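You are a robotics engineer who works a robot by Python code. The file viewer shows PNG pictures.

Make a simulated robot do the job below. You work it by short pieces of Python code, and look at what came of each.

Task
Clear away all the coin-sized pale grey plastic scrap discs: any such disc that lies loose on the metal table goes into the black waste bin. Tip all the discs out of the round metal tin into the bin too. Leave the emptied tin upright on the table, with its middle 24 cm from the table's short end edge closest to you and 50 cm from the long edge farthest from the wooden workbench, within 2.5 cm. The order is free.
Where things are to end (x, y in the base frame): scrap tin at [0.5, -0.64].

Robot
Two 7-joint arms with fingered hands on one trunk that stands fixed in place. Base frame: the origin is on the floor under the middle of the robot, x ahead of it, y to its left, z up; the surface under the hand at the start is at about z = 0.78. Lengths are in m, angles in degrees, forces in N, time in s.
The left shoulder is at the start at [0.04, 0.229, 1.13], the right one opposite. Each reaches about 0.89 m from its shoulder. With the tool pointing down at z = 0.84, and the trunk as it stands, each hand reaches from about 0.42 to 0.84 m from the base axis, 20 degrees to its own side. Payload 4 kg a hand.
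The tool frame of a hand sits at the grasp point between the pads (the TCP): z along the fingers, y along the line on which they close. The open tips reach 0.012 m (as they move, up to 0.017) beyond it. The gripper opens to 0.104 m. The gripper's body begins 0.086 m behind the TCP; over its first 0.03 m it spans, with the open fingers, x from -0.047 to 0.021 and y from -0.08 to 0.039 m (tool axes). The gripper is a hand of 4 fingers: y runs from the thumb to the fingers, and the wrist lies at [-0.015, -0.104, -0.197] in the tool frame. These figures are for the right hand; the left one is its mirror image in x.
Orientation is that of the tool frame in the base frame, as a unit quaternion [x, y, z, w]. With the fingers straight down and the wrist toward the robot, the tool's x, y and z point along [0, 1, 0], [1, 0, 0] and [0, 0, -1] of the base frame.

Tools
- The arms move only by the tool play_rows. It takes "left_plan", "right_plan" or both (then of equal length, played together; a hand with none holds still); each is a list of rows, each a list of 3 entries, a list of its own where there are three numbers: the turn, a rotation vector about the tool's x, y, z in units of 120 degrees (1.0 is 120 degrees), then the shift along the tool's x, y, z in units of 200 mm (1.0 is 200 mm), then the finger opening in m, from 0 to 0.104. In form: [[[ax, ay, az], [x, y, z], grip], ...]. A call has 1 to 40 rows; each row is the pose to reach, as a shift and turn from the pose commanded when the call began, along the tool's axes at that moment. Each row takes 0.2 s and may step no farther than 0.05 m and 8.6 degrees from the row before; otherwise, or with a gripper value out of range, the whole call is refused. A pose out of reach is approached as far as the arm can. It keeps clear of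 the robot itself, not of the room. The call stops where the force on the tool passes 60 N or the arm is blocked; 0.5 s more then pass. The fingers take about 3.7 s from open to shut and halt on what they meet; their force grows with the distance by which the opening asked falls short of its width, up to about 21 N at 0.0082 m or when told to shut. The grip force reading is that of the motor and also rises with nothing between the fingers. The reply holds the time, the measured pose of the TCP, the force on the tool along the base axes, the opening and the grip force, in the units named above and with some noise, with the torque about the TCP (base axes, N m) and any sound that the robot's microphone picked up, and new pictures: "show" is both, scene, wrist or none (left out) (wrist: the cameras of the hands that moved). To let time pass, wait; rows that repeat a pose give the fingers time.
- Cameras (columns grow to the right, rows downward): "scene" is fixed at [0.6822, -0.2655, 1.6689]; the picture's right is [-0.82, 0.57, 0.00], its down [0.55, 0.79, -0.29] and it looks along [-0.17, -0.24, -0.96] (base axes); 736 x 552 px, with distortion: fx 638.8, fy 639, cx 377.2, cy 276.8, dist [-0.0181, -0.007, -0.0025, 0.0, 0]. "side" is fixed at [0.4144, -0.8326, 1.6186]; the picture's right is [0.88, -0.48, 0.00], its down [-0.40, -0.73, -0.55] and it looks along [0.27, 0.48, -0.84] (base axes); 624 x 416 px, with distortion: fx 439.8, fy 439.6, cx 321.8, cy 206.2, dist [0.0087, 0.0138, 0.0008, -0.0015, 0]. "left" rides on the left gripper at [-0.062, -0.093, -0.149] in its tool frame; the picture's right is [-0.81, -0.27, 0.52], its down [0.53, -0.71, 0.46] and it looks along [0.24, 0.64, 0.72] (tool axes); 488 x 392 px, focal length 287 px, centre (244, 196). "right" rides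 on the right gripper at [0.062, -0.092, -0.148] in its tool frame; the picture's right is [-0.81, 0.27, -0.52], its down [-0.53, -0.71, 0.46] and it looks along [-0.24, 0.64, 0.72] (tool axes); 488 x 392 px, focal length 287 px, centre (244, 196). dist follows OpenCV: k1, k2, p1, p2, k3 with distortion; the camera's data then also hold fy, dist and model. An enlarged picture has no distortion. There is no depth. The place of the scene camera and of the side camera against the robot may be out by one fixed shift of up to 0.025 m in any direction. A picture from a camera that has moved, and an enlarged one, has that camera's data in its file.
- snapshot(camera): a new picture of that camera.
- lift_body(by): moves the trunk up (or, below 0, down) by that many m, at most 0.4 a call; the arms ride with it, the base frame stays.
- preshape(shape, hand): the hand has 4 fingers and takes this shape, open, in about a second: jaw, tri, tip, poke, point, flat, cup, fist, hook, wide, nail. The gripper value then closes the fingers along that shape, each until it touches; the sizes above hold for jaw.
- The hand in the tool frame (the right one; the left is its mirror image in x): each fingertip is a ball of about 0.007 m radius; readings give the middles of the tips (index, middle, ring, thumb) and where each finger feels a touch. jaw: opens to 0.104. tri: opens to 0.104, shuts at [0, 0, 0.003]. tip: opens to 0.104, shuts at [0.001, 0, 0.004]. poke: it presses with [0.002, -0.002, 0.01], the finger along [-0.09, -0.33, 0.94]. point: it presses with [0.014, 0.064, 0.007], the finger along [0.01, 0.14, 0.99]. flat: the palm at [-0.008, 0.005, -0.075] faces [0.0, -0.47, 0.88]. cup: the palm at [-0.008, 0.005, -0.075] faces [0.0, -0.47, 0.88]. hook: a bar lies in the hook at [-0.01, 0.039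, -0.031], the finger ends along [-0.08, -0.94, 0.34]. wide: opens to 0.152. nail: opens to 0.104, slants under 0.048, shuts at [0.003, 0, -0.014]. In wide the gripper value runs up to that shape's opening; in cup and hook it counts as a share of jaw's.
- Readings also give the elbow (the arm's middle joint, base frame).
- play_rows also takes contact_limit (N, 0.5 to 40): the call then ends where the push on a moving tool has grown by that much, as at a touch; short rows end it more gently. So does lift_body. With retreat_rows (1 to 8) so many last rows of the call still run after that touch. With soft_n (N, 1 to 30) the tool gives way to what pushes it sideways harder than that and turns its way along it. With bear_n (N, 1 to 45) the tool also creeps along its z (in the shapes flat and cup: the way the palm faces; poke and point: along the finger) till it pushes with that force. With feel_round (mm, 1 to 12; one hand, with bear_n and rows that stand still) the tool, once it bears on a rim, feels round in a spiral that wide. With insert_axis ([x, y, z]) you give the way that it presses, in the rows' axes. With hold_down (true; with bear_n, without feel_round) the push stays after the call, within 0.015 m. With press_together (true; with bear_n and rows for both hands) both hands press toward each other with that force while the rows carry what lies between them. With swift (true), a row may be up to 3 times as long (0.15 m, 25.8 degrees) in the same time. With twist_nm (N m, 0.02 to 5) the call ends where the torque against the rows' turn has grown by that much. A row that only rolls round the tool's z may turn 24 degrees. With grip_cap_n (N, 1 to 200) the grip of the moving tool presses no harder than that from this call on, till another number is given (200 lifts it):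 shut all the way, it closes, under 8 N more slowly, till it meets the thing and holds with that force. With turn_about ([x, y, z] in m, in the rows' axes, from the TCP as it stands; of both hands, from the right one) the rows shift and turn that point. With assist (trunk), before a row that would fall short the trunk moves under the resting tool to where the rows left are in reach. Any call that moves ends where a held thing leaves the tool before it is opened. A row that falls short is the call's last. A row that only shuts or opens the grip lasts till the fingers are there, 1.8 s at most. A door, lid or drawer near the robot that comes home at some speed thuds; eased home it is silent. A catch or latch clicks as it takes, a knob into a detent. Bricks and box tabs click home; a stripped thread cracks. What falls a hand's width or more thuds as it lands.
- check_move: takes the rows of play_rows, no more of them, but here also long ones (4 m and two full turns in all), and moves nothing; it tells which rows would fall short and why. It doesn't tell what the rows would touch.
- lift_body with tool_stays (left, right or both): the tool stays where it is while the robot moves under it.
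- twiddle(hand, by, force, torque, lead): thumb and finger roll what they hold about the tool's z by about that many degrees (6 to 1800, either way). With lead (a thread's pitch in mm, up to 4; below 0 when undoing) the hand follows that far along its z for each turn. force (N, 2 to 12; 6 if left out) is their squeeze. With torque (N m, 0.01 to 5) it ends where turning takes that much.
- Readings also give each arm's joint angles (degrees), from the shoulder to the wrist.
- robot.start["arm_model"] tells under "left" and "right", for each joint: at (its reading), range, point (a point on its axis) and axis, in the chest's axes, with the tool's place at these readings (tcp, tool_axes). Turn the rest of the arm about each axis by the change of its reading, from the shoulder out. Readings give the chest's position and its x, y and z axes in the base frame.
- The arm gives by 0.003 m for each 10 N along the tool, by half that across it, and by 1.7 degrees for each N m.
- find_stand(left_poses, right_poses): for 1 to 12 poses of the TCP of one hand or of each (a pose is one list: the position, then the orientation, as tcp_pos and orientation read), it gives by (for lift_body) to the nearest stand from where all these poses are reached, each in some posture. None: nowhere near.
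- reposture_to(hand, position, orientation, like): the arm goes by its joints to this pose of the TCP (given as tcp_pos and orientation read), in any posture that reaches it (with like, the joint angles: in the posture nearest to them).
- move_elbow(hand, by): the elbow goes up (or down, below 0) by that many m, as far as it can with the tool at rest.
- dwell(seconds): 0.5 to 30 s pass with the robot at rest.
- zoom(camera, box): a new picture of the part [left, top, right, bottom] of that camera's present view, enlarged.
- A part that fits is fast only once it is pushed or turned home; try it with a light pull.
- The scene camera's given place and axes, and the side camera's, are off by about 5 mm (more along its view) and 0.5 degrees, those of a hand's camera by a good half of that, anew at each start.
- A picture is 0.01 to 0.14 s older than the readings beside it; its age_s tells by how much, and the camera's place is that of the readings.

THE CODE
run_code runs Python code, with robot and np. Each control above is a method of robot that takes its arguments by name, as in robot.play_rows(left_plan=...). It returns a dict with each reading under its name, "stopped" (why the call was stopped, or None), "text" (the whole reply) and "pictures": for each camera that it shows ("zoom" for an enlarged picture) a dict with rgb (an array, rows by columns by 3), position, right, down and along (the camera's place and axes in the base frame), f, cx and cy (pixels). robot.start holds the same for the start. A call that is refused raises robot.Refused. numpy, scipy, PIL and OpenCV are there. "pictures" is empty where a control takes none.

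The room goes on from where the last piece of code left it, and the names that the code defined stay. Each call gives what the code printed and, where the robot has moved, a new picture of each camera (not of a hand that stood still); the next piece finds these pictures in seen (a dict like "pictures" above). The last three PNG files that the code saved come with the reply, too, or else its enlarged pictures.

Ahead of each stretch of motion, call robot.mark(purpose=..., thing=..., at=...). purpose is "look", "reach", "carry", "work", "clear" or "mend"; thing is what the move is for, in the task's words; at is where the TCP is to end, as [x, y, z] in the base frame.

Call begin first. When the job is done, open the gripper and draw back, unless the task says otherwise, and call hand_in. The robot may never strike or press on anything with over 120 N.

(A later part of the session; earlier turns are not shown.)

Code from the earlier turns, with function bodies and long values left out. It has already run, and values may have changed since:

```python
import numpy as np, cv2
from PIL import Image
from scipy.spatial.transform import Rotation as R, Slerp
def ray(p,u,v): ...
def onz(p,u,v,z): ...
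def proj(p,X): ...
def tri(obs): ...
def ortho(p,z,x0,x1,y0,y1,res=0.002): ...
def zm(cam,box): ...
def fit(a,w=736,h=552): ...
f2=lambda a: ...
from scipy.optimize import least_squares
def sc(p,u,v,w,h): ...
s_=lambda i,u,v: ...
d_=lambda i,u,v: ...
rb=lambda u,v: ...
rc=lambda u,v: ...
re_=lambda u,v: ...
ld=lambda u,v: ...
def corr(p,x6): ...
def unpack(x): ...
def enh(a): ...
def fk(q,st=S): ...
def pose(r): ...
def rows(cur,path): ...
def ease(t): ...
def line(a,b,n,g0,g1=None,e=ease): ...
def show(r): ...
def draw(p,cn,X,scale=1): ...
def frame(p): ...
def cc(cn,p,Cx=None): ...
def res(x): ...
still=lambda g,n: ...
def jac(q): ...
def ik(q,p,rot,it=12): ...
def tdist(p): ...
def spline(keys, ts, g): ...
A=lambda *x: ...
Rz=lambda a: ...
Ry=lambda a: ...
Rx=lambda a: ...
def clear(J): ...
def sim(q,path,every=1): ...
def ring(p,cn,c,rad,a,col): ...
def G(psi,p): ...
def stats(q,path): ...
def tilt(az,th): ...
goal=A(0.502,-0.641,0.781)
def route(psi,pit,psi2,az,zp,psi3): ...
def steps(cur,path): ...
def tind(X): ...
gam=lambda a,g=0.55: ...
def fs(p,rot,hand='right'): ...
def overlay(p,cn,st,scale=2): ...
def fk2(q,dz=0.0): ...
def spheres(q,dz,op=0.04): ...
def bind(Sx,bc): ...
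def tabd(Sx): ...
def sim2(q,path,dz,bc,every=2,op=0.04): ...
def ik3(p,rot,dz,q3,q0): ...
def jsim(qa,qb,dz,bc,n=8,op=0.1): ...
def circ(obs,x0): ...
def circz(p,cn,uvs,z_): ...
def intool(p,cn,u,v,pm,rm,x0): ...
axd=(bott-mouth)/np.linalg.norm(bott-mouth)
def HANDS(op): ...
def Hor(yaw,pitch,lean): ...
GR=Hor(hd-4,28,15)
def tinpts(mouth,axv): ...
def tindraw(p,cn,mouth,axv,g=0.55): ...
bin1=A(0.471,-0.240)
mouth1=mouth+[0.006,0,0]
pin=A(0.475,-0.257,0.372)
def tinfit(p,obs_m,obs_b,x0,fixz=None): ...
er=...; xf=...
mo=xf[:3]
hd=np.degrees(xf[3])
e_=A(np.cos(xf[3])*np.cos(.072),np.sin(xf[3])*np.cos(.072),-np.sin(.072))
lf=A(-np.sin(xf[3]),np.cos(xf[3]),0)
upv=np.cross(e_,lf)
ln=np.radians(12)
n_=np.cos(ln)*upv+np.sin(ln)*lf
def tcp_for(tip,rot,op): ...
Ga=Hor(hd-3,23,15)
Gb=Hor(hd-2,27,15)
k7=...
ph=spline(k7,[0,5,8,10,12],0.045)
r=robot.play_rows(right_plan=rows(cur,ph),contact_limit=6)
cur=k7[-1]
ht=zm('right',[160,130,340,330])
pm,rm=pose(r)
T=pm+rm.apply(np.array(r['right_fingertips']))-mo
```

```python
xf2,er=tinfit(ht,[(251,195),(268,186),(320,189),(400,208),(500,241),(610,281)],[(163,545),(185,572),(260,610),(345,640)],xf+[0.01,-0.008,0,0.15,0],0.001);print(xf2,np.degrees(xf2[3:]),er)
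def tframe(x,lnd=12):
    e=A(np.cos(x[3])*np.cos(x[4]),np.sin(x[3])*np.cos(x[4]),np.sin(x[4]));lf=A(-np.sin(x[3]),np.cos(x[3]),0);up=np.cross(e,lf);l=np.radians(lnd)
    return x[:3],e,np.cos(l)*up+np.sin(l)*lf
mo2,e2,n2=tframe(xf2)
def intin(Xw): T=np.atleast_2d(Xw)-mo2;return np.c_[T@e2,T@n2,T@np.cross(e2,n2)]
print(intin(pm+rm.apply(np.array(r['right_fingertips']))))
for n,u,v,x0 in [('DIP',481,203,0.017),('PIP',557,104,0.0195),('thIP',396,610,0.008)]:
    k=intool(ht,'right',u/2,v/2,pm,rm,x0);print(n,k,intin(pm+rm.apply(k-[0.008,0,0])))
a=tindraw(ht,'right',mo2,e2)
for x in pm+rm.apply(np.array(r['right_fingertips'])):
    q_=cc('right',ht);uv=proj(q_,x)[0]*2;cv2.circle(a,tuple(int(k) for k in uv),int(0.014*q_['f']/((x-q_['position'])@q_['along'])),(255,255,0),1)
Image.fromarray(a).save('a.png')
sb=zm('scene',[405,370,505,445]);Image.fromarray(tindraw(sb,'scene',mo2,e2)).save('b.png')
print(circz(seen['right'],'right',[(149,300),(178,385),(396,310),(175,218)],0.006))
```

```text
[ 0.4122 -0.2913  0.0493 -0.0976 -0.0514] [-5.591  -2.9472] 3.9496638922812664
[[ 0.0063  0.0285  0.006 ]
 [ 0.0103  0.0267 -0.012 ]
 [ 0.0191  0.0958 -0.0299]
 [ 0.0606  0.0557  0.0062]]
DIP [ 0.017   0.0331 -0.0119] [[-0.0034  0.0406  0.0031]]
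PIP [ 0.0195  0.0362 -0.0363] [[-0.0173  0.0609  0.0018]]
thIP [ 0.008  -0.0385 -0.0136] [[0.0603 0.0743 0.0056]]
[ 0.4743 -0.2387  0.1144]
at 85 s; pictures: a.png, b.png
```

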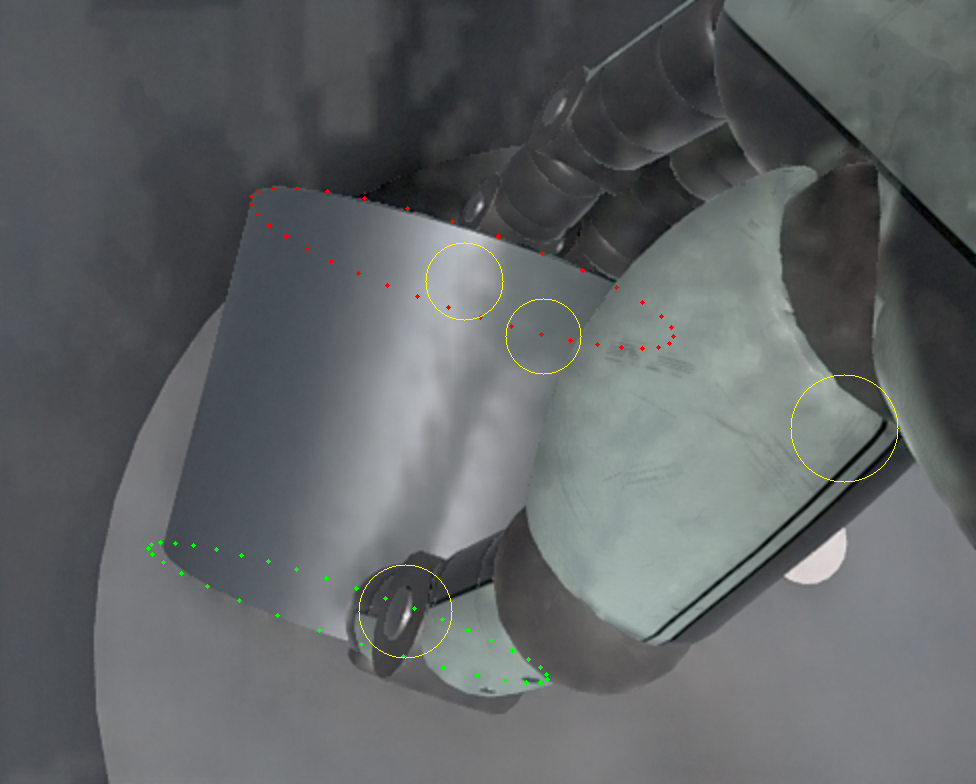

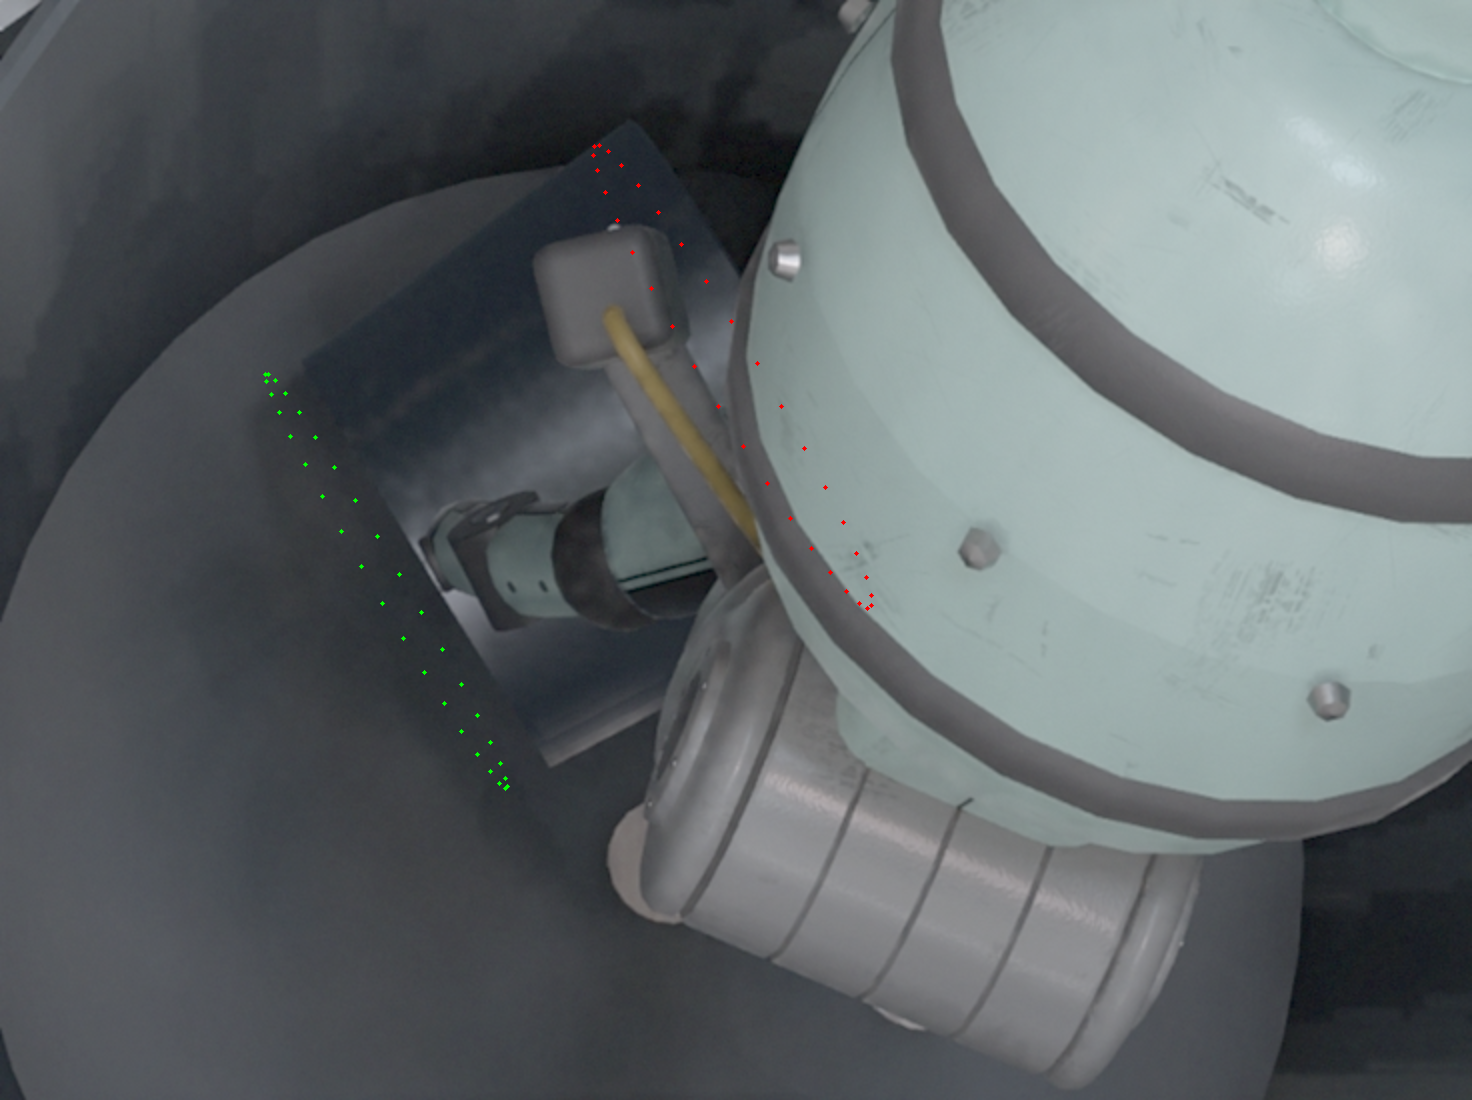

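```python
hd2=-5.0
mo2,e2,n2=tframe(np.r_[xf2[:2],0.05,np.radians(hd2),-0.072],15)
lf2=A(-np.sin(np.radians(hd2)),np.cos(np.radians(hd2)),0);up2=np.cross(e2,lf2)
B=mo2+0.069*e2-0.04*up2
Ct=lambda op:A(0,0.006+0.45*op,-0.013)
C0=cur[0]+cur[1].apply(Ct(0.043));print(B,C0,intin(C0))
def arc(phi,op,extra=0):
    k=min(1,phi/20);rot=Hor(hd-2+(hd2-3-(hd-2))*k,27+3*k,15)
    Cw=B+R.from_rotvec(lf2*np.radians(phi)).apply(C0-B)+[0,0,extra]
    return (Cw-rot.apply(Ct(op)),rot,op)
pi1=[arc(ph_,op,ex) for ph_,op,ex in [(2,0.043,0.001),(5,0.039,0.0015),(9,0.034,0.002),(13,0.029,0.002),(17,0.024,0.002),(21,0.019,0.002)]]
pi2=[arc(ph_,op,ex) for ph_,op,ex in [(25,0.0135,0.002),(29,0.008,0.002),(33,0.003,0.002),(37,0.0,0.003),(40,0.0,0.006),(42,0.0,0.01)]]
sim2(r['right_joint angles'],pi1+pi2,-0.332,bin1,1,0.03)
chk=robot.check_move(right_plan=rows(cur,pi1+pi2))['text'];print(chk)
if 'every row' in chk:
    r=robot.play_rows(right_plan=rows(cur,pi1));show(r);cur=pi1[-1][:2]
    ht=zm('right',[160,130,340,330]);Rphi=R.from_rotvec(lf2*np.radians(21))
    Image.fromarray(tindraw(ht,'right',B+Rphi.apply(mo2-B),Rphi.apply(e2))).save('a.png')
```

```text
[ 0.4779 -0.297   0.0051] [ 0.4184 -0.2765  0.0908] [[ 0.002   0.0436 -0.0041]]
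0 [ 0.449 -0.285  0.094] [  49.   14. -119.   35.   90.  -53. -130.] E [ 0.296 -0.284  0.561] W [ 0.471 -0.216  0.306] tab 0.054 bin 0.020(3) e 0.0001
1 [ 0.452 -0.284  0.097] [  50.   14. -120.   37.   89.  -53. -129.] E [ 0.298 -0.287  0.564] W [ 0.471 -0.214  0.308] tab 0.051 bin 0.023(3) e 0.0001
2 [ 0.457 -0.284  0.1  ] [  51.   14. -121.   38.   88.  -52. -129.] E [ 0.301 -0.29   0.567] W [ 0.471 -0.213  0.312] tab 0.048 bin 0.026(2) e 0.0001
3 [ 0.462 -0.283  0.102] [  52.   15. -121.   39.   87.  -52. -129.] E [ 0.303 -0.291  0.57 ] W [ 0.472 -0.212  0.314] tab 0.047 bin 0.028(2) e 0.0001
4 [ 0.467 -0.283  0.104] [  52.   15. -122.   40.   86.  -51. -130.] E [ 0.304 -0.292  0.572] W [ 0.472 -0.211  0.316] tab 0.046 bin 0.030(2) e 0.0001
5 [ 0.472 -0.283  0.105] [  52.   15. -122.   40.   86.  -51. -131.] E [ 0.305 -0.291  0.572] W [ 0.474 -0.21   0.317] tab 0.047 bin 0.031(2) e 0.0001
6 [ 0.477 -0.284  0.106] [  52.   14. -121.   38.   86.  -51. -132.] E [ 0.304 -0.286  0.571] W [ 0.479 -0.211  0.317] tab 0.052 bin 0.034(2) e 0.0002
7 [ 0.482 -0.285  0.105] [  51.   13. -121.   35.   87.  -52. -134.] E [ 0.303 -0.281  0.568] W [ 0.484 -0.212  0.317] tab 0.057 bin 0.035(3) e 0.0002
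8 [ 0.487 -0.285  0.105] [  51.   12. -120.   31.   88.  -52. -137.] E [ 0.302 -0.273  0.565] W [ 0.489 -0.212  0.316] tab 0.065 bin 0.037(3) e 0.0001
9 [ 0.493 -0.286  0.105] [  50.   10. -119.   27.   90.  -53. -140.] E [ 0.3   -0.263  0.561] W [ 0.495 -0.213  0.317] tab 0.075 bin 0.038(3) e 0.0001
10 [ 0.499 -0.286  0.108] [  50.    9. -118.   25.   90.  -53. -142.] E [ 0.3   -0.258  0.561] W [ 0.501 -0.214  0.319] tab 0.078 bin 0.042(3) e 0.0002
11 [ 0.502 -0.287  0.112] [  50.    9. -118.   25.   90.  -54. -142.] E [ 0.302 -0.259  0.563] W [ 0.504 -0.214  0.323] tab 0.077 bin 0.045(18) e 0.0001
every row is in reach
right fingertips at the last pose, as now bent (base frame): [[0.479, -0.298, 0.097], [0.48, -0.281, 0.091], [0.487, -0.248, 0.155], [0.531, -0.288, 0.124]]
time: 86.9
right_tcp_pos: [0.472, -0.2839, 0.1039]
right_orientation: [-0.653, 0.702, -0.276, 0.07]
right_wrist_force: [1.1, -0.3, -0.7]
right_torque: [0.02, -0.03, 0.0]
right_opening: 0.0151
right_grasp_force: 4.9
right_shape: tri
right_fingertips: [[0.008, 0.0126, 0.0027], [-0.0079, 0.0122, 0.0025], [-0.0248, -0.006, -0.065], [0.0015, -0.0041, -0.0009]]
right_touch: [[0.0085, 0.0067, 0.0004], [-0.0105, 0.0073, 0.0002], -, [-0.0009, 0.0029, 0.0013]]
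right_joint angles: [51.8, 14.7, -121.1, 39.3, 85.3, -51.7, -131.0]
right_elbow: [0.2983, -0.2907, 0.5736]
right joints allow a turn about the tool's z of: [120.0, -40.0]
trunk travel left (down, up): [-0.002, 0.505]
chest position: [0.0114, 0.0009, 0.7984]
chest axes: [[0.9999, 0.0, -0.0137], [0.0, 1.0, 0.0], [0.0137, 0.0, 0.9999]]
at 87 s; pictures: scene, right, side, a.png
```

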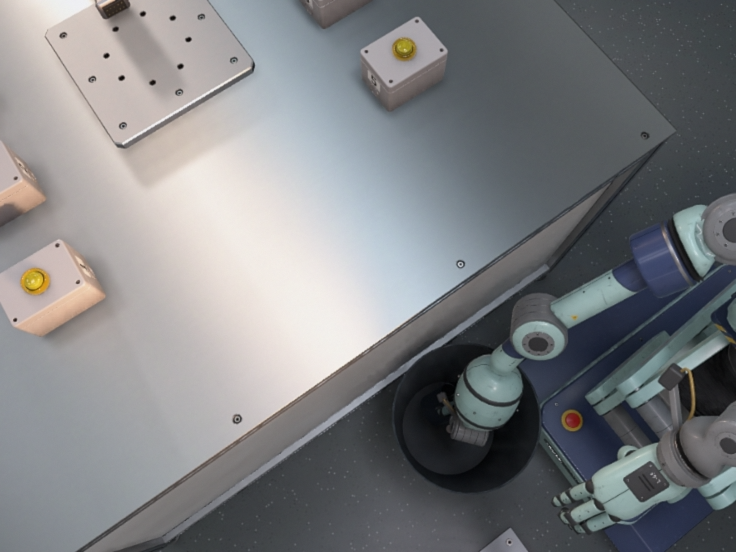

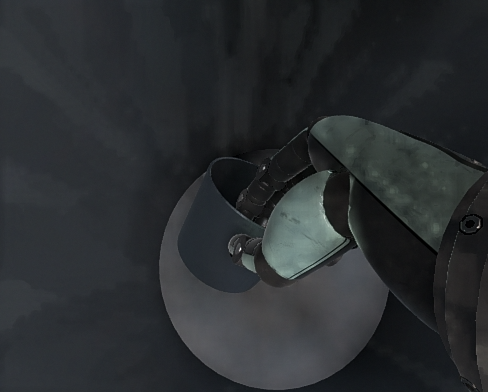

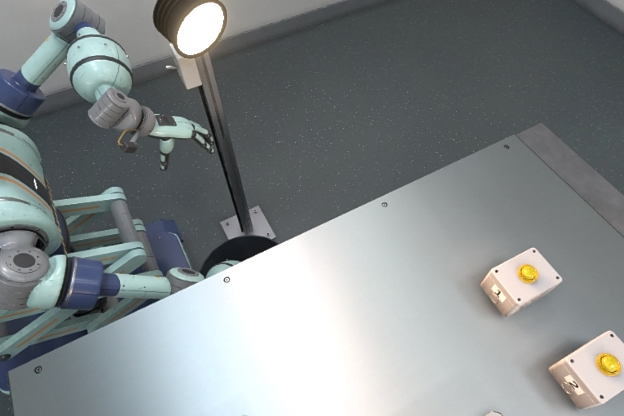

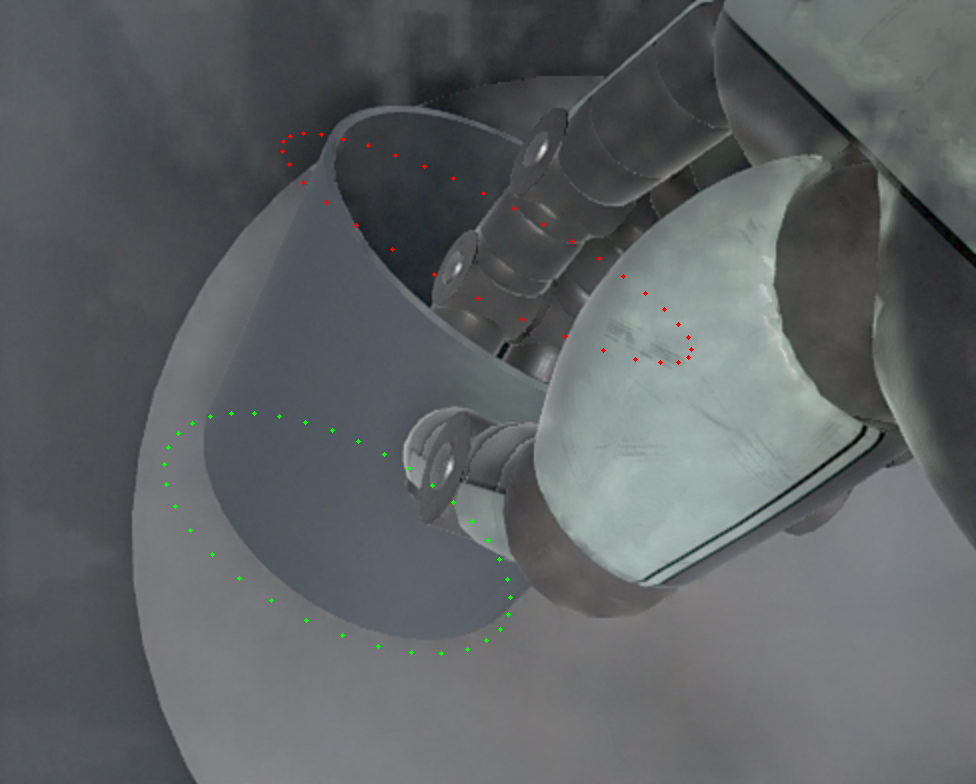

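```python
x0=np.r_[B+R.from_rotvec(lf2*np.radians(30)).apply(mo2-B),np.radians(hd2),-0.7]
xf3,er=tinfit(ht,[(325,165),(345,118),(400,105),(500,128),(350,245),(420,315),(530,390)],[(204,440),(230,535),(320,612),(430,640),(505,612)],x0);print(xf3,np.degrees(xf3[3:]),er)
pm,rm=pose(r);mo2,e2,n2=tframe(xf3);print(intin(pm+rm.apply(np.array(r['right_fingertips']))))
tgt=(cur[0]+[0.004,0.004,0.012],cur[1])
r=robot.play_rows(right_plan=rows(cur,[(cur[0]+[0,0,0.002],cur[1],0.0)]+line((cur[0]+[0,0,0.002],cur[1]),tgt,3,0.0)));show(r);cur=tgt
ht=zm('right',[160,130,340,330]);Image.fromarray(fit(gam(ht['rgb']),976,784)).save('a.png')
```

```text
[ 0.4332 -0.2844  0.0802 -0.2115 -0.6982] [-12.1164 -40.0026] 4.73646506552501
[[ 0.0109  0.0309  0.0086]
 [ 0.0128  0.0308 -0.0072]
 [-0.0416  0.0706 -0.0322]
 [ 0.0142  0.0476  0.0018]]
time: 88.0
right_tcp_pos: [0.4782, -0.2805, 0.1158]
right_orientation: [-0.653, 0.702, -0.276, 0.07]
right_wrist_force: [0.1, -0.6, -0.4]
right_torque: [0.01, -0.05, 0.02]
right_opening: 0.009
right_grasp_force: 21.1
right_shape: tri
right_fingertips: [[0.0087, 0.0099, 0.0031], [-0.0081, 0.0099, 0.002], [-0.0253, -0.0038, -0.0651], [0.0006, -0.0035, 0.0003]]
right_touch: [[0.0084, 0.0064, 0.0022], [-0.0103, 0.0047, 0.0003], -, [0.0003, 0.0008, 0.0008]]
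right_joint angles: [53.8, 15.8, -121.3, 43.1, 84.4, -52.8, -128.9]
right_elbow: [0.3058, -0.2986, 0.5851]
right joints allow a turn about the tool's z of: [80.0, -90.0]
trunk travel left (down, up): [-0.002, 0.505]
chest position: [0.0114, 0.0009, 0.7984]
chest axes: [[0.9999, 0.0, -0.0136], [0.0, 1.0, 0.0001], [0.0136, -0.0001, 0.9999]]
at 88 s; pictures: scene, right, side, a.png
```

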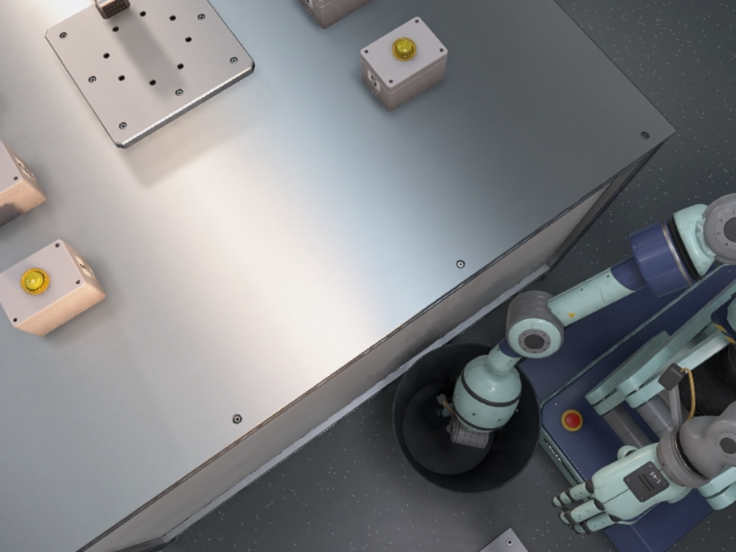

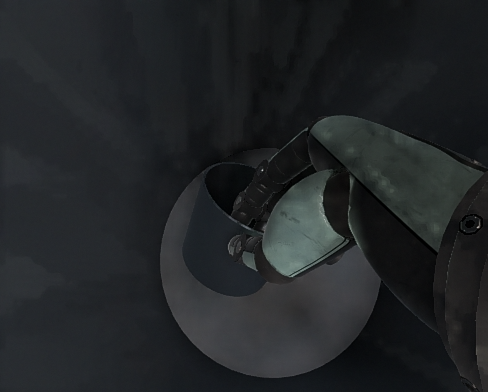

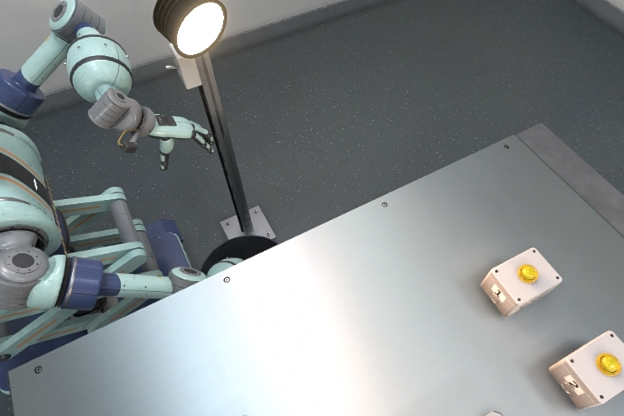

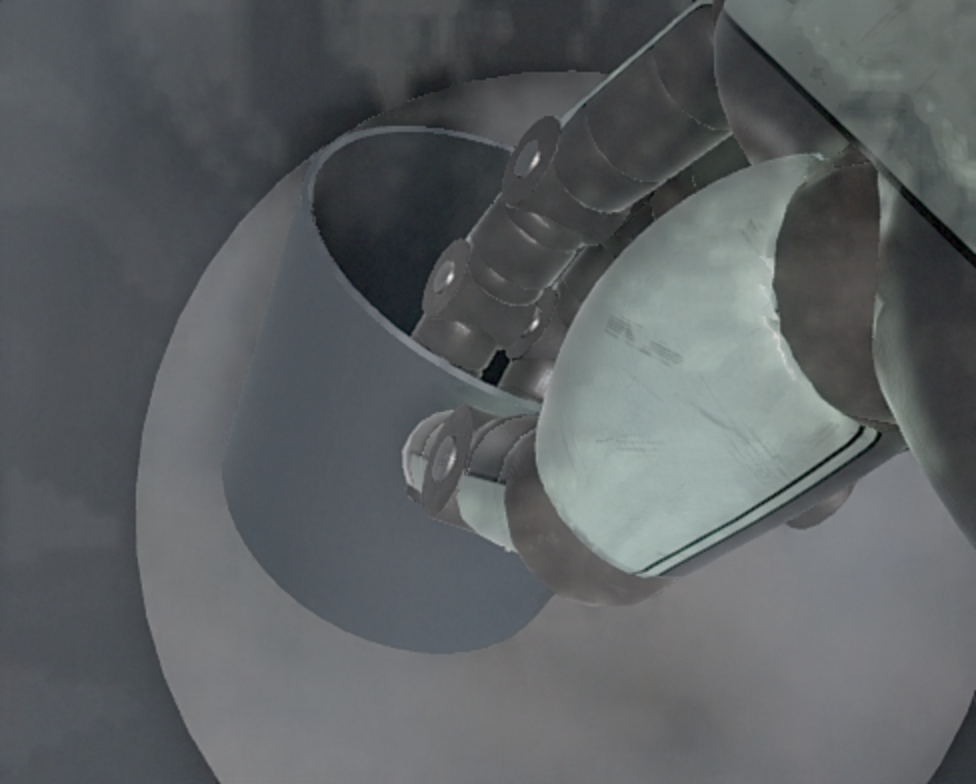

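```python
xf4,er=tinfit(ht,[(303,195),(335,145),(410,125),(505,143),(335,275),(410,349),(490,396),(535,409)],[(223,480),(260,570),(350,634),(440,654),(530,620)],xf3+[0.006,0.004,0.018,0,-0.2]);print(xf4,np.degrees(xf4[3:]),er)
pm,rm=pose(r);mo2,e2,n2=tframe(xf4);print(intin(pm+rm.apply(np.array(r['right_fingertips']))))
print('in tool',rm.inv().apply(mo2-pm),rm.inv().apply(e2))
ref_ht=ht
robot.mark(purpose='mend',thing='fallen tin, out of the waste bin',at=(cur[0]+[0,0,0.36]).tolist())
r=robot.lift_body(by=0.36);show(r);cur=(pose(r)[0],cur[1])
ht=zm('right',[160,130,340,330]);Image.fromarray(fit(gam(ht['rgb']),976,784)).save('a.png')
sb=zm('scene',[390,355,550,475]);Image.fromarray(gam(sb['rgb'])).save('b.png')
```

```text
[ 0.4401 -0.2811  0.09   -0.0817 -0.7357] [ -4.6789 -42.153 ] 4.546008090865619
[[ 0.0085  0.0335  0.0135]
 [ 0.0112  0.0347 -0.0031]
 [-0.0422  0.0716 -0.031 ]
 [ 0.0121  0.0475  0.0067]]
in tool [-0.0009  0.0457  0.0043] [-0.2198 -0.3271  0.9191]
time: 93.2
right_tcp_pos: [0.4779, -0.2806, 0.4733]
right_orientation: [-0.653, 0.702, -0.276, 0.07]
right_wrist_force: [0.4, 0.5, -1.9]
right_torque: [0.03, -0.02, 0.04]
right_opening: 0.009
right_grasp_force: 20.9
right_shape: tri
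right_fingertips: [[0.0075, 0.0103, 0.0031], [-0.0094, 0.0097, 0.0012], [-0.0253, -0.0038, -0.0651], [0.0001, -0.004, 0.0003]]
right_touch: [[0.0078, 0.0048, 0.0023], [-0.0094, 0.0044, 0.001], -, [-0.0012, 0.0009, 0.0016]]
right_joint angles: [54.5, 16.3, -123.1, 45.0, 84.8, -52.0, -127.3]
right_elbow: [0.3066, -0.2995, 0.9471]
trunk travel left (down, up): [-0.362, 0.145]
chest position: [0.0151, -0.0002, 1.1552]
chest axes: [[0.9999, 0.0, -0.0139], [0.0, 1.0, 0.0002], [0.0139, -0.0002, 0.9999]]
at 93 s; pictures: scene, right, left, side, a.png, b.png
```

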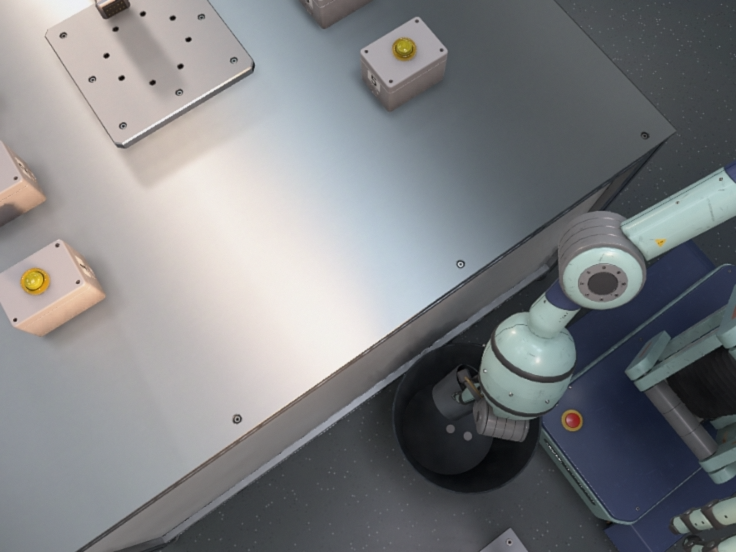

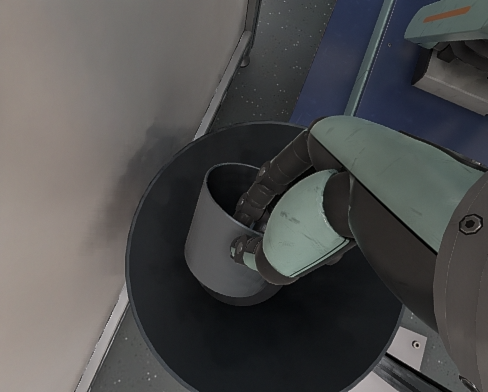

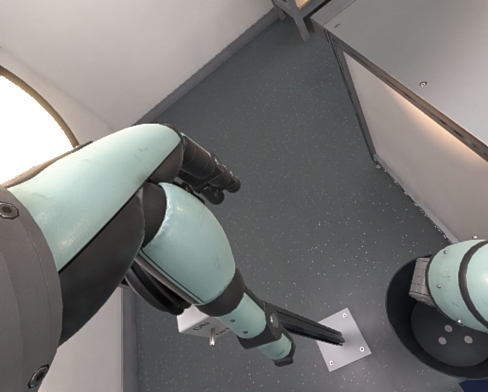

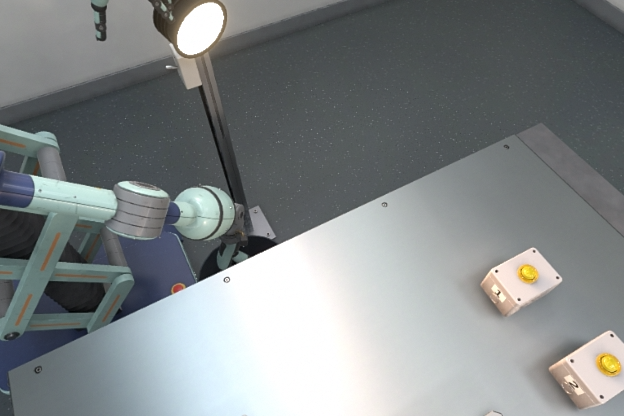

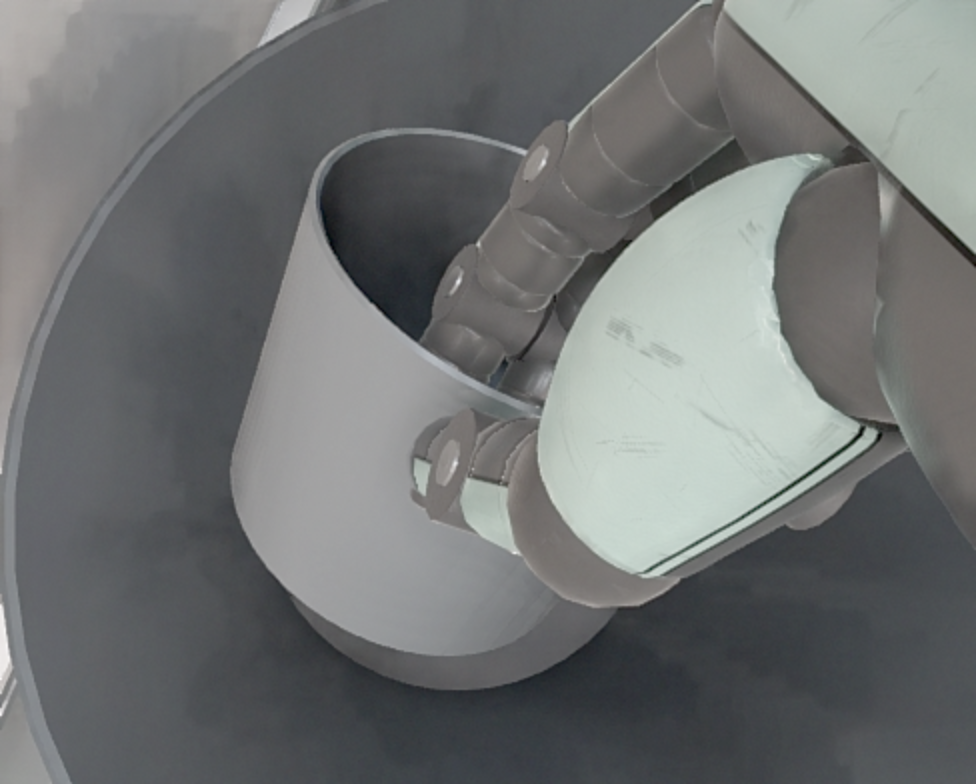

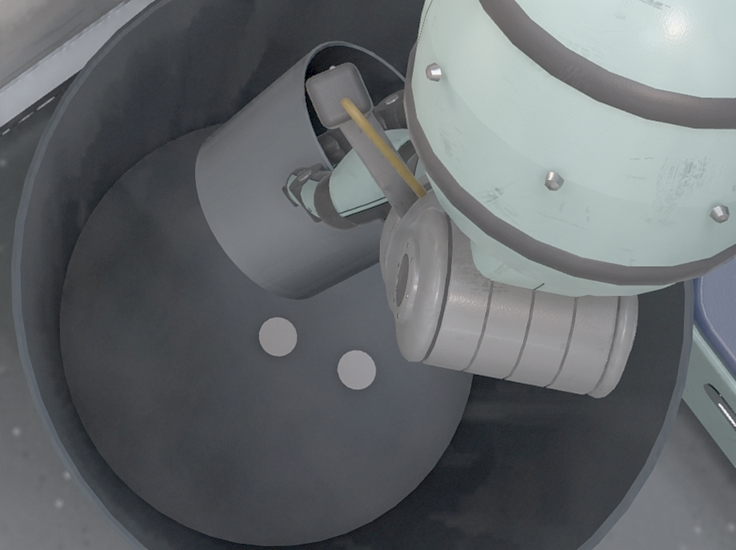

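```python
lb=zm('left',[388,280,488,380]);Image.fromarray(fit(gam(lb['rgb']),976,784)).save('a.png')
xf5,er=tinfit(ht,[(310,195),(345,145),(420,128),(520,149),(345,285),(415,352),(490,396),(535,413)],[(231,480),(268,570),(355,636),(445,656),(530,624)],xf4+[0,0,0.358,0,0]);print(xf5,np.degrees(xf5[3:]),er)
pm,rm=pose(r);mo2,e2,n2=tframe(xf5);print(intin(pm+rm.apply(np.array(r['right_fingertips']))))
print('in tool',rm.inv().apply(mo2-pm),rm.inv().apply(e2))
Image.fromarray(tindraw(sb,'scene',mo2,e2)).save('b.png')
Image.fromarray(tindraw(ht,'right',mo2,e2)).save('c.png')
```

```text
[ 0.4388 -0.2803  0.4474 -0.0814 -0.7392] [ -4.6654 -42.351 ] 3.224268902185351
[[ 0.0092  0.0339  0.0133]
 [ 0.0114  0.036  -0.0035]
 [-0.0417  0.0721 -0.03  ]
 [ 0.0129  0.0487  0.0073]]
in tool [-0.0017  0.0467  0.0037] [-0.2205 -0.3238  0.9201]
at 93 s; pictures: a.png, b.png, c.png
```

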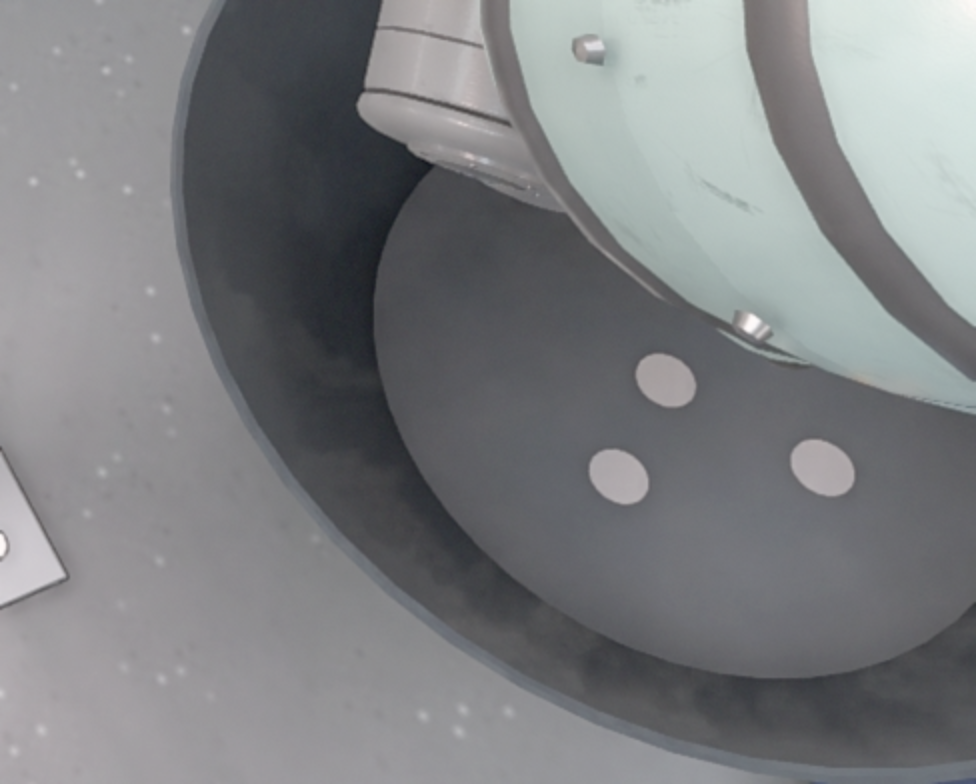

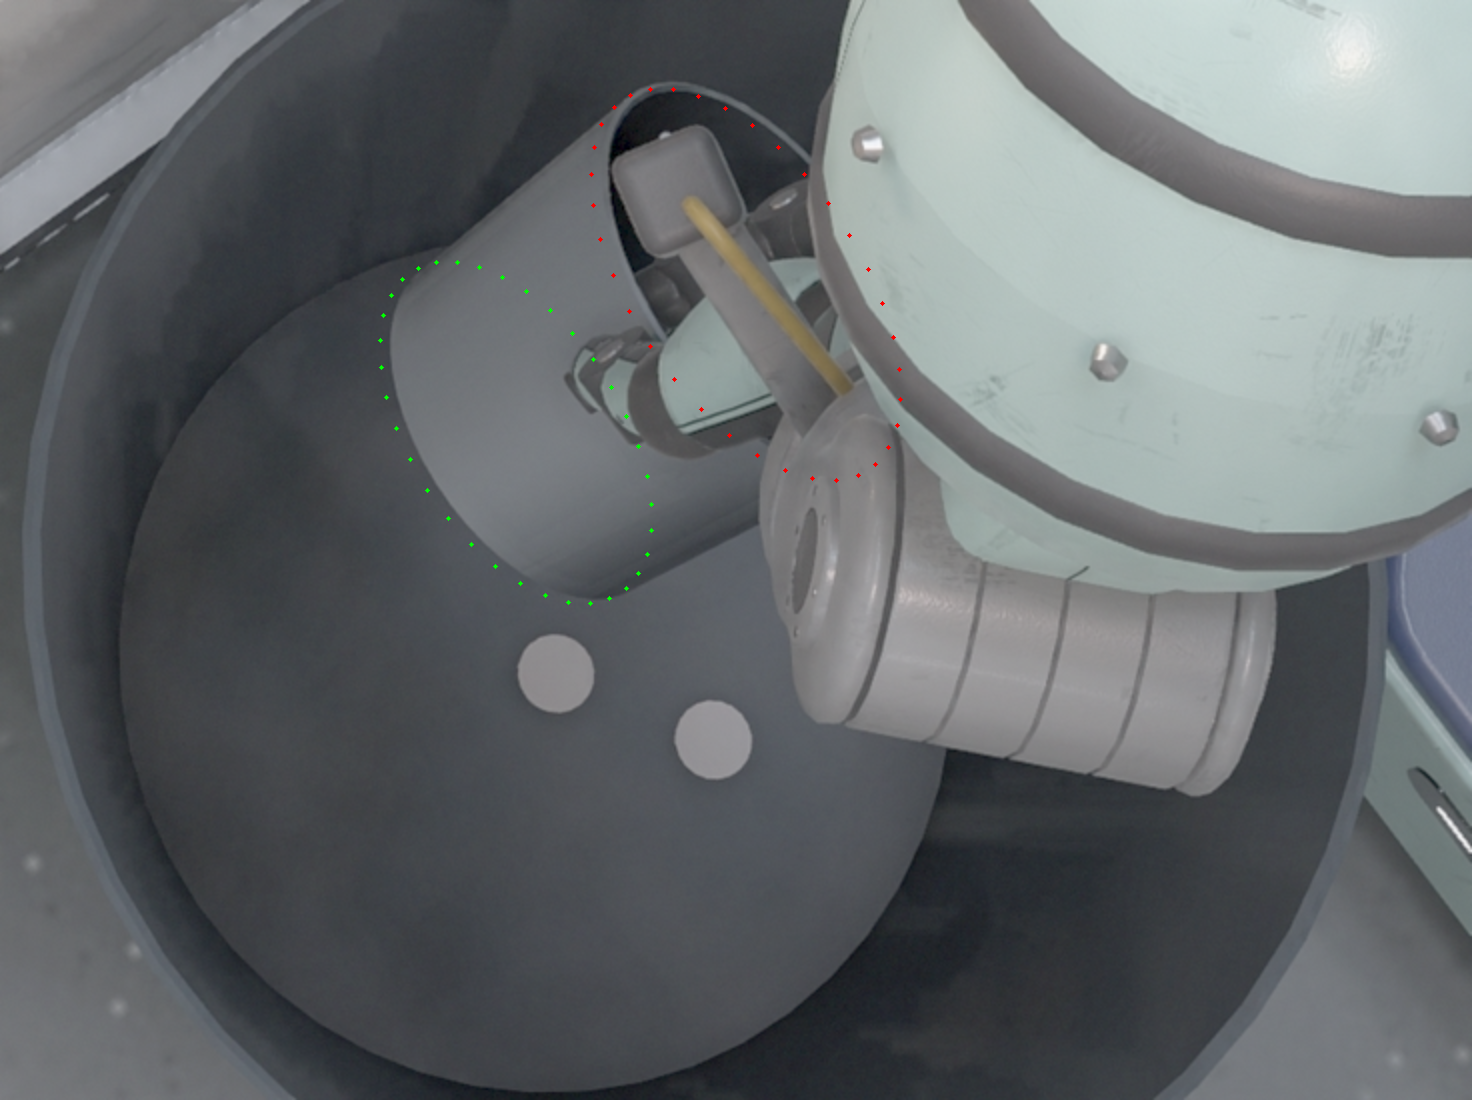

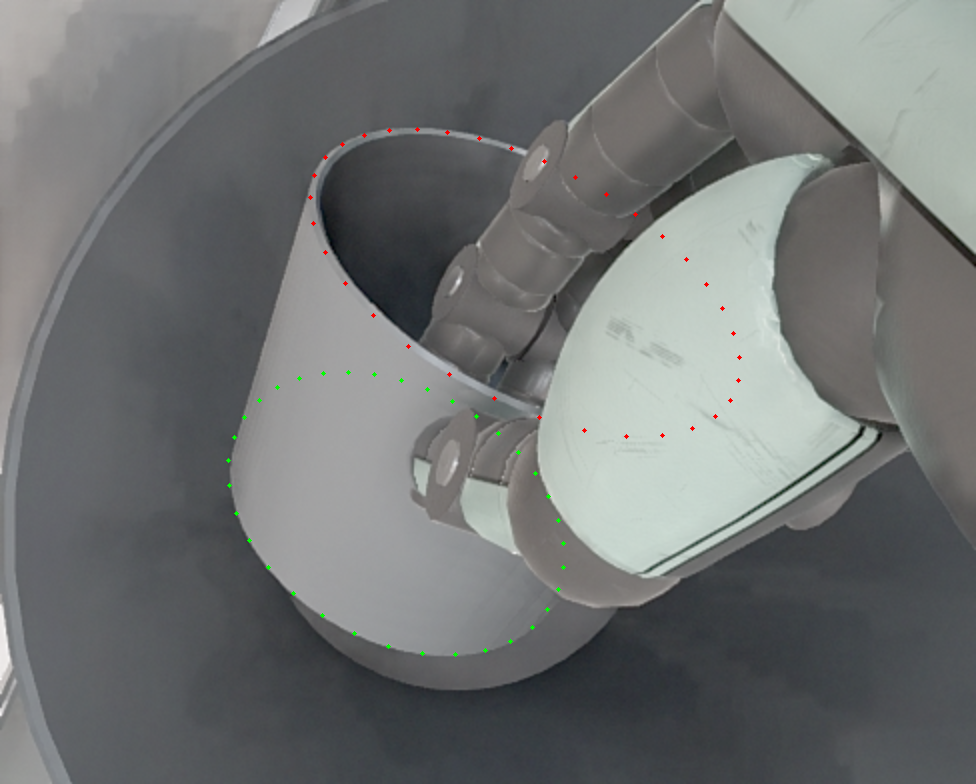

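```python
def upright(e_t,az):
    # orientation with the tin's axis straight down and the wrist at azimuth az from the TCP
    w=A(-0.015,-0.104,-0.197);h_=w-e_t*(w@e_t);h_/=np.linalg.norm(h_)
    Mt=np.array([h_,np.cross(-e_t,h_),-e_t]).T
    return Rz(az)*R.from_matrix(Mt.T)
m_t=rm.inv().apply(mo2-pm);e_t=rm.inv().apply(e2);b_t=m_t+0.069*e_t
Rp=upright(e_t,170);pp=goal-Rp.apply(b_t);print(pp,Rp.as_quat())
dz=0.026
Rw=cur[1]
k8=[cur,(A(0.51,-0.255,0.62),Rz(-40)*Rw),(A(0.53,-0.245,0.78),Rz(-90)*Rw),(A(0.525,-0.30,0.915),Rz(-140)*Rw),(A(0.49,-0.48,0.925),Slerp([0,1],R.concatenate([Rz(-165)*Rw,Rp]))(0.55)),(pp+[0.003,0.02,0.05],Rp),(pp+[0,0,0.022],Rp)]
pj=spline(k8,[0,7,14,21,29,37,40],0.0);print(steps(cur,pj))
Q=sim2(r['right_joint angles'],pj,dz,bin1,2,0.0)
print('tin-table',np.round([min(tdist(x) for X_ in tinpts(p+rot.apply(m_t),rot.apply(e_t)) for x in X_) for p,rot,_ in pj],3))
print(robot.check_move(right_plan=rows(cur,pj))['text'])
```

```text
[ 0.4633 -0.617   0.8386] [-0.8423 -0.5006 -0.1812 -0.0845]
(np.float64(0.028853146134859505), np.float64(7.950410175422768))
0 [ 0.479 -0.279  0.479] [  55.   16. -122.   43.   86.  -53. -128.] E [ 0.313 -0.297  0.942] W [ 0.483 -0.207  0.69 ] tab 0.077 bin 0.136(22) e 0.0001
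2 [ 0.488 -0.272  0.515] [  59.   18. -121.   49.   88.  -57. -119.] E [ 0.327 -0.31   0.966] W [ 0.505 -0.202  0.727] tab 0.082 bin 0.168(22) e 0.0001
4 [ 0.5   -0.262  0.569] [  65.   21. -118.   55.   92.  -63. -106.] E [ 0.342 -0.326  0.998] W [ 0.534 -0.199  0.78 ] tab 0.098 bin 0.206(26) e 0.0001
6 [ 0.51  -0.255  0.62 ] [  70.   23. -115.   59.   96.  -67.  -94.] E [ 0.351 -0.339  1.027] W [ 0.558 -0.201  0.831] tab 0.114 bin 0.246(26) e 0.0001
8 [ 0.518 -0.251  0.665] [  74.   26. -113.   62.  100.  -70.  -83.] E [ 0.355 -0.352  1.051] W [ 0.577 -0.208  0.877] tab 0.134 bin 0.285(26) e 0.0001
10 [ 0.525 -0.247  0.713] [  78.   28. -111.   64.  104.  -73.  -70.] E [ 0.356 -0.367  1.076] W [ 0.593 -0.221  0.924] tab 0.136 bin 0.329(26) e 0.0001
12 [ 0.529 -0.245  0.758] [  82.   32. -109.   67.  108.  -74.  -57.] E [ 0.353 -0.385  1.1  ] W [ 0.602 -0.238  0.97 ] tab 0.136 bin 0.373(26) e 0.0001
14 [ 0.53  -0.247  0.803] [  87.   36. -108.   72.  110.  -74.  -43.] E [ 0.345 -0.406  1.124] W [ 0.602 -0.257  1.014] tab 0.139 bin 0.416(26) e 0.0001
16 [ 0.529 -0.258  0.852] [  92.   40. -108.   75.  112.  -75.  -30.] E [ 0.33 -0.43  1.15] W [ 0.599 -0.286  1.062] tab 0.137 bin 0.464(26) e 0.0001
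18 [ 0.527 -0.277  0.894] [  96.   46. -108.   78.  114.  -76.  -17.] E [ 0.31  -0.456  1.171] W [ 0.589 -0.322  1.105] tab 0.140 bin 0.506(26) e 0.0001
20 [ 0.525 -0.3    0.915] [  99.   52. -108.   82.  113.  -74.   -6.] E [ 0.284 -0.482  1.181] W [ 0.57  -0.357  1.127] tab 0.138 bin 0.526(26) e 0.0001
22 [ 0.519 -0.334  0.919] [ 102.   60. -110.   89.  108.  -68.    5.] E [ 0.243 -0.514  1.183] W [ 0.534 -0.398  1.133] tab 0.126 bin 0.530(26) e 0.0001
24 [ 0.51  -0.384  0.922] [ 105.   71. -111.   97.   99.  -61.   17.] E [ 0.184 -0.546  1.178] W [ 0.481 -0.444  1.136] tab 0.123 bin 0.535(26) e 0.0001
26 [ 0.499 -0.436  0.924] [ 107.   82. -112.  104.   88.  -56.   28.] E [ 0.124 -0.566  1.165] W [ 0.428 -0.483  1.131] tab 0.127 bin 0.543(26) e 0.0001
28 [ 0.49  -0.48   0.925] [ 107.   90. -112.  107.   78.  -50.   35.] E [ 0.078 -0.573  1.152] W [ 0.388 -0.511  1.121] tab 0.128 bin 0.552(18) e 0.0001
30 [ 0.483 -0.515  0.922] [ 106.   96. -113.  109.   69.  -44.   42.] E [ 0.044 -0.574  1.142] W [ 0.356 -0.529  1.105] tab 0.125 bin 0.555(18) e 0.0001
32 [ 0.476 -0.548  0.913] [ 106.  101. -115.  111.   55.  -37.   54.] E [ 0.016 -0.572  1.133] W [ 0.327 -0.542  1.08 ] tab 0.117 bin 0.554(18) e 0.0001
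34 [ 0.47  -0.576  0.902] [ 107.  104. -120.  111.   41.  -32.   66.] E [-0.001 -0.57   1.124] W [ 0.307 -0.553  1.053] tab 0.106 bin 0.550(18) e 0.0001
36 [ 0.466 -0.597  0.889] [ 109.  105. -125.  108.   34.  -28.   71.] E [-0.007 -0.568  1.119] W [ 0.298 -0.567  1.033] tab 0.093 bin 0.546(18) e 0.0001
38 [ 0.464 -0.614  0.866] [ 109.  104. -129.  104.   31.  -23.   74.] E [-0.002 -0.569  1.118] W [ 0.295 -0.584  1.011] tab 0.071 bin 0.532(18) e 0.0001
39 [ 0.463 -0.617  0.861] [ 110.  104. -130.  103.   30.  -22.   75.] E [-0.001 -0.569  1.117] W [ 0.295 -0.587  1.005] tab 0.065 bin 0.528(18) e 0.0002
tin-table [0.077 0.079 0.083 0.088 0.093 0.097 0.1   0.103 0.106 0.109 0.112 0.114
 0.115 0.116 0.114 0.109 0.104 0.1   0.097 0.093 0.087 0.076 0.063 0.052
 0.046 0.048 0.052 0.055 0.059 0.061 0.063 0.064 0.068 0.065 0.061 0.056
 0.05  0.04  0.028 0.022]
right hand would fall short: row 28, 29, 30, 31, 32, 33, 34, 35, 36, 37, 38, 39, 40 (row 28: joint 3, 7 at its end (1 is at the shoulder); short by 0.01 m and 124.0 degrees; another posture of the arm reaches the last pose; with assist the robot looks for a place from which the rows are in reach)
right fingertips at the last pose, as now bent (base frame): [[0.475, -0.615, 0.864], [0.466, -0.629, 0.861], [0.423, -0.639, 0.915], [0.459, -0.614, 0.861]]
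at 93 s; pictures: scene, side
```

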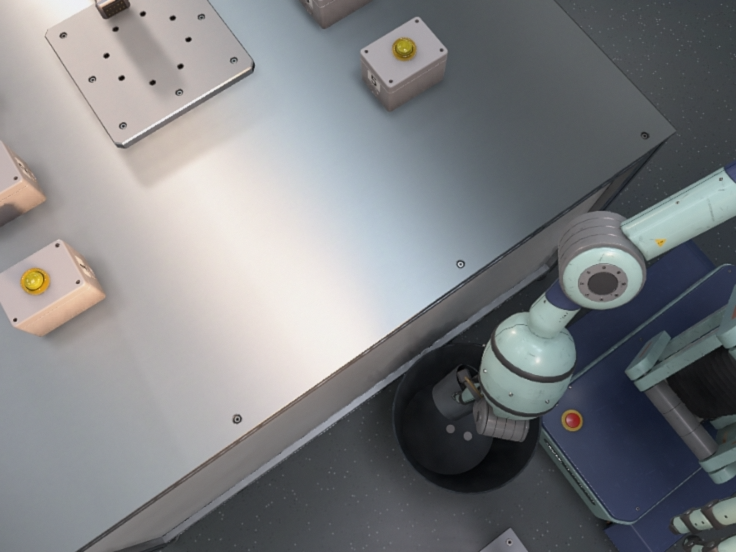

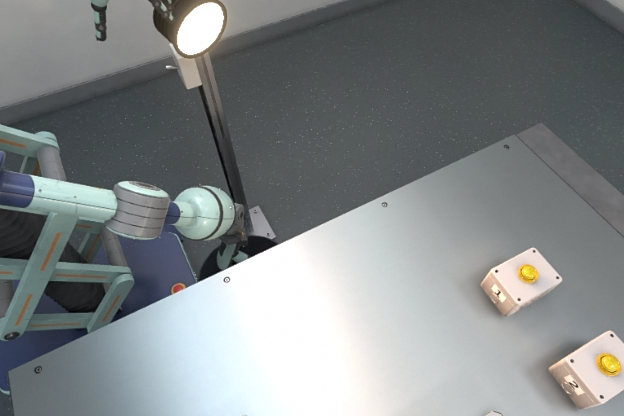

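```python
ka=k8[:4];ka[3]=(A(0.525,-0.285,0.915),Rz(-140)*Rw)
pj=spline(ka,[0,7,14,22],0.0);st_=steps(cur,pj);print(st_)
chk=robot.check_move(right_plan=rows(cur,pj))['text'];print(chk)
if 'every row' in chk and st_[1]<8.6:
    robot.mark(purpose='carry',thing='emptied tin to its place on the table',at=pp.tolist())
    r=robot.play_rows(right_plan=rows(cur,pj));show(r);cur=ka[-1]
    ht=zm('right',[160,130,340,330]);pm,rm=pose(r)
    Image.fromarray(tindraw(ht,'right',pm+rm.apply(m_t),rm.apply(e_t),0.8)).save('a.png')
    sb=zm('scene',[380,320,600,485]);Image.fromarray(gam(sb['rgb'],0.7)).save('b.png')
    lb=zm('left',[388,280,488,380]);Image.fromarray(fit(gam(lb['rgb']),976,784)).save('c.png')
```

```text
(np.float64(0.028853146134859505), np.float64(8.276615698500184))
every row is in reach
right fingertips at the last pose, as now bent (base frame): [[0.525, -0.273, 0.911], [0.533, -0.287, 0.908], [0.569, -0.302, 0.967], [0.521, -0.287, 0.919]]
time: 98.6
right_tcp_pos: [0.5246, -0.2842, 0.9158]
right_orientation: [0.434, 0.854, -0.162, -0.236]
right_wrist_force: [0.6, 0.2, -0.5]
right_torque: [-0.01, -0.03, -0.02]
right_opening: 0.009
right_grasp_force: 21.1
right_shape: tri
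right_fingertips: [[0.0075, 0.0103, 0.0031], [-0.0094, 0.0097, 0.0012], [-0.0253, -0.0038, -0.0651], [0.0001, -0.004, 0.0003]]
right_touch: [[0.0081, 0.0062, 0.0017], [-0.0103, 0.0045, 0.0007], -, [-0.0008, 0.0002, 0.0004]]
right_joint angles: [98.3, 51.9, -106.4, 85.3, 111.2, -73.2, -2.5]
right_elbow: [0.275, -0.4814, 1.1821]
right joints allow a turn about the tool's z of: [140.0, -70.0]
trunk travel left (down, up): [-0.362, 0.145]
chest position: [0.0155, -0.0013, 1.1566]
chest axes: [[0.9999, 0.0, -0.0137], [0.0, 1.0, 0.0001], [0.0137, -0.0001, 0.9999]]
at 99 s; pictures: scene, right, side, a.png, b.png, c.png
```

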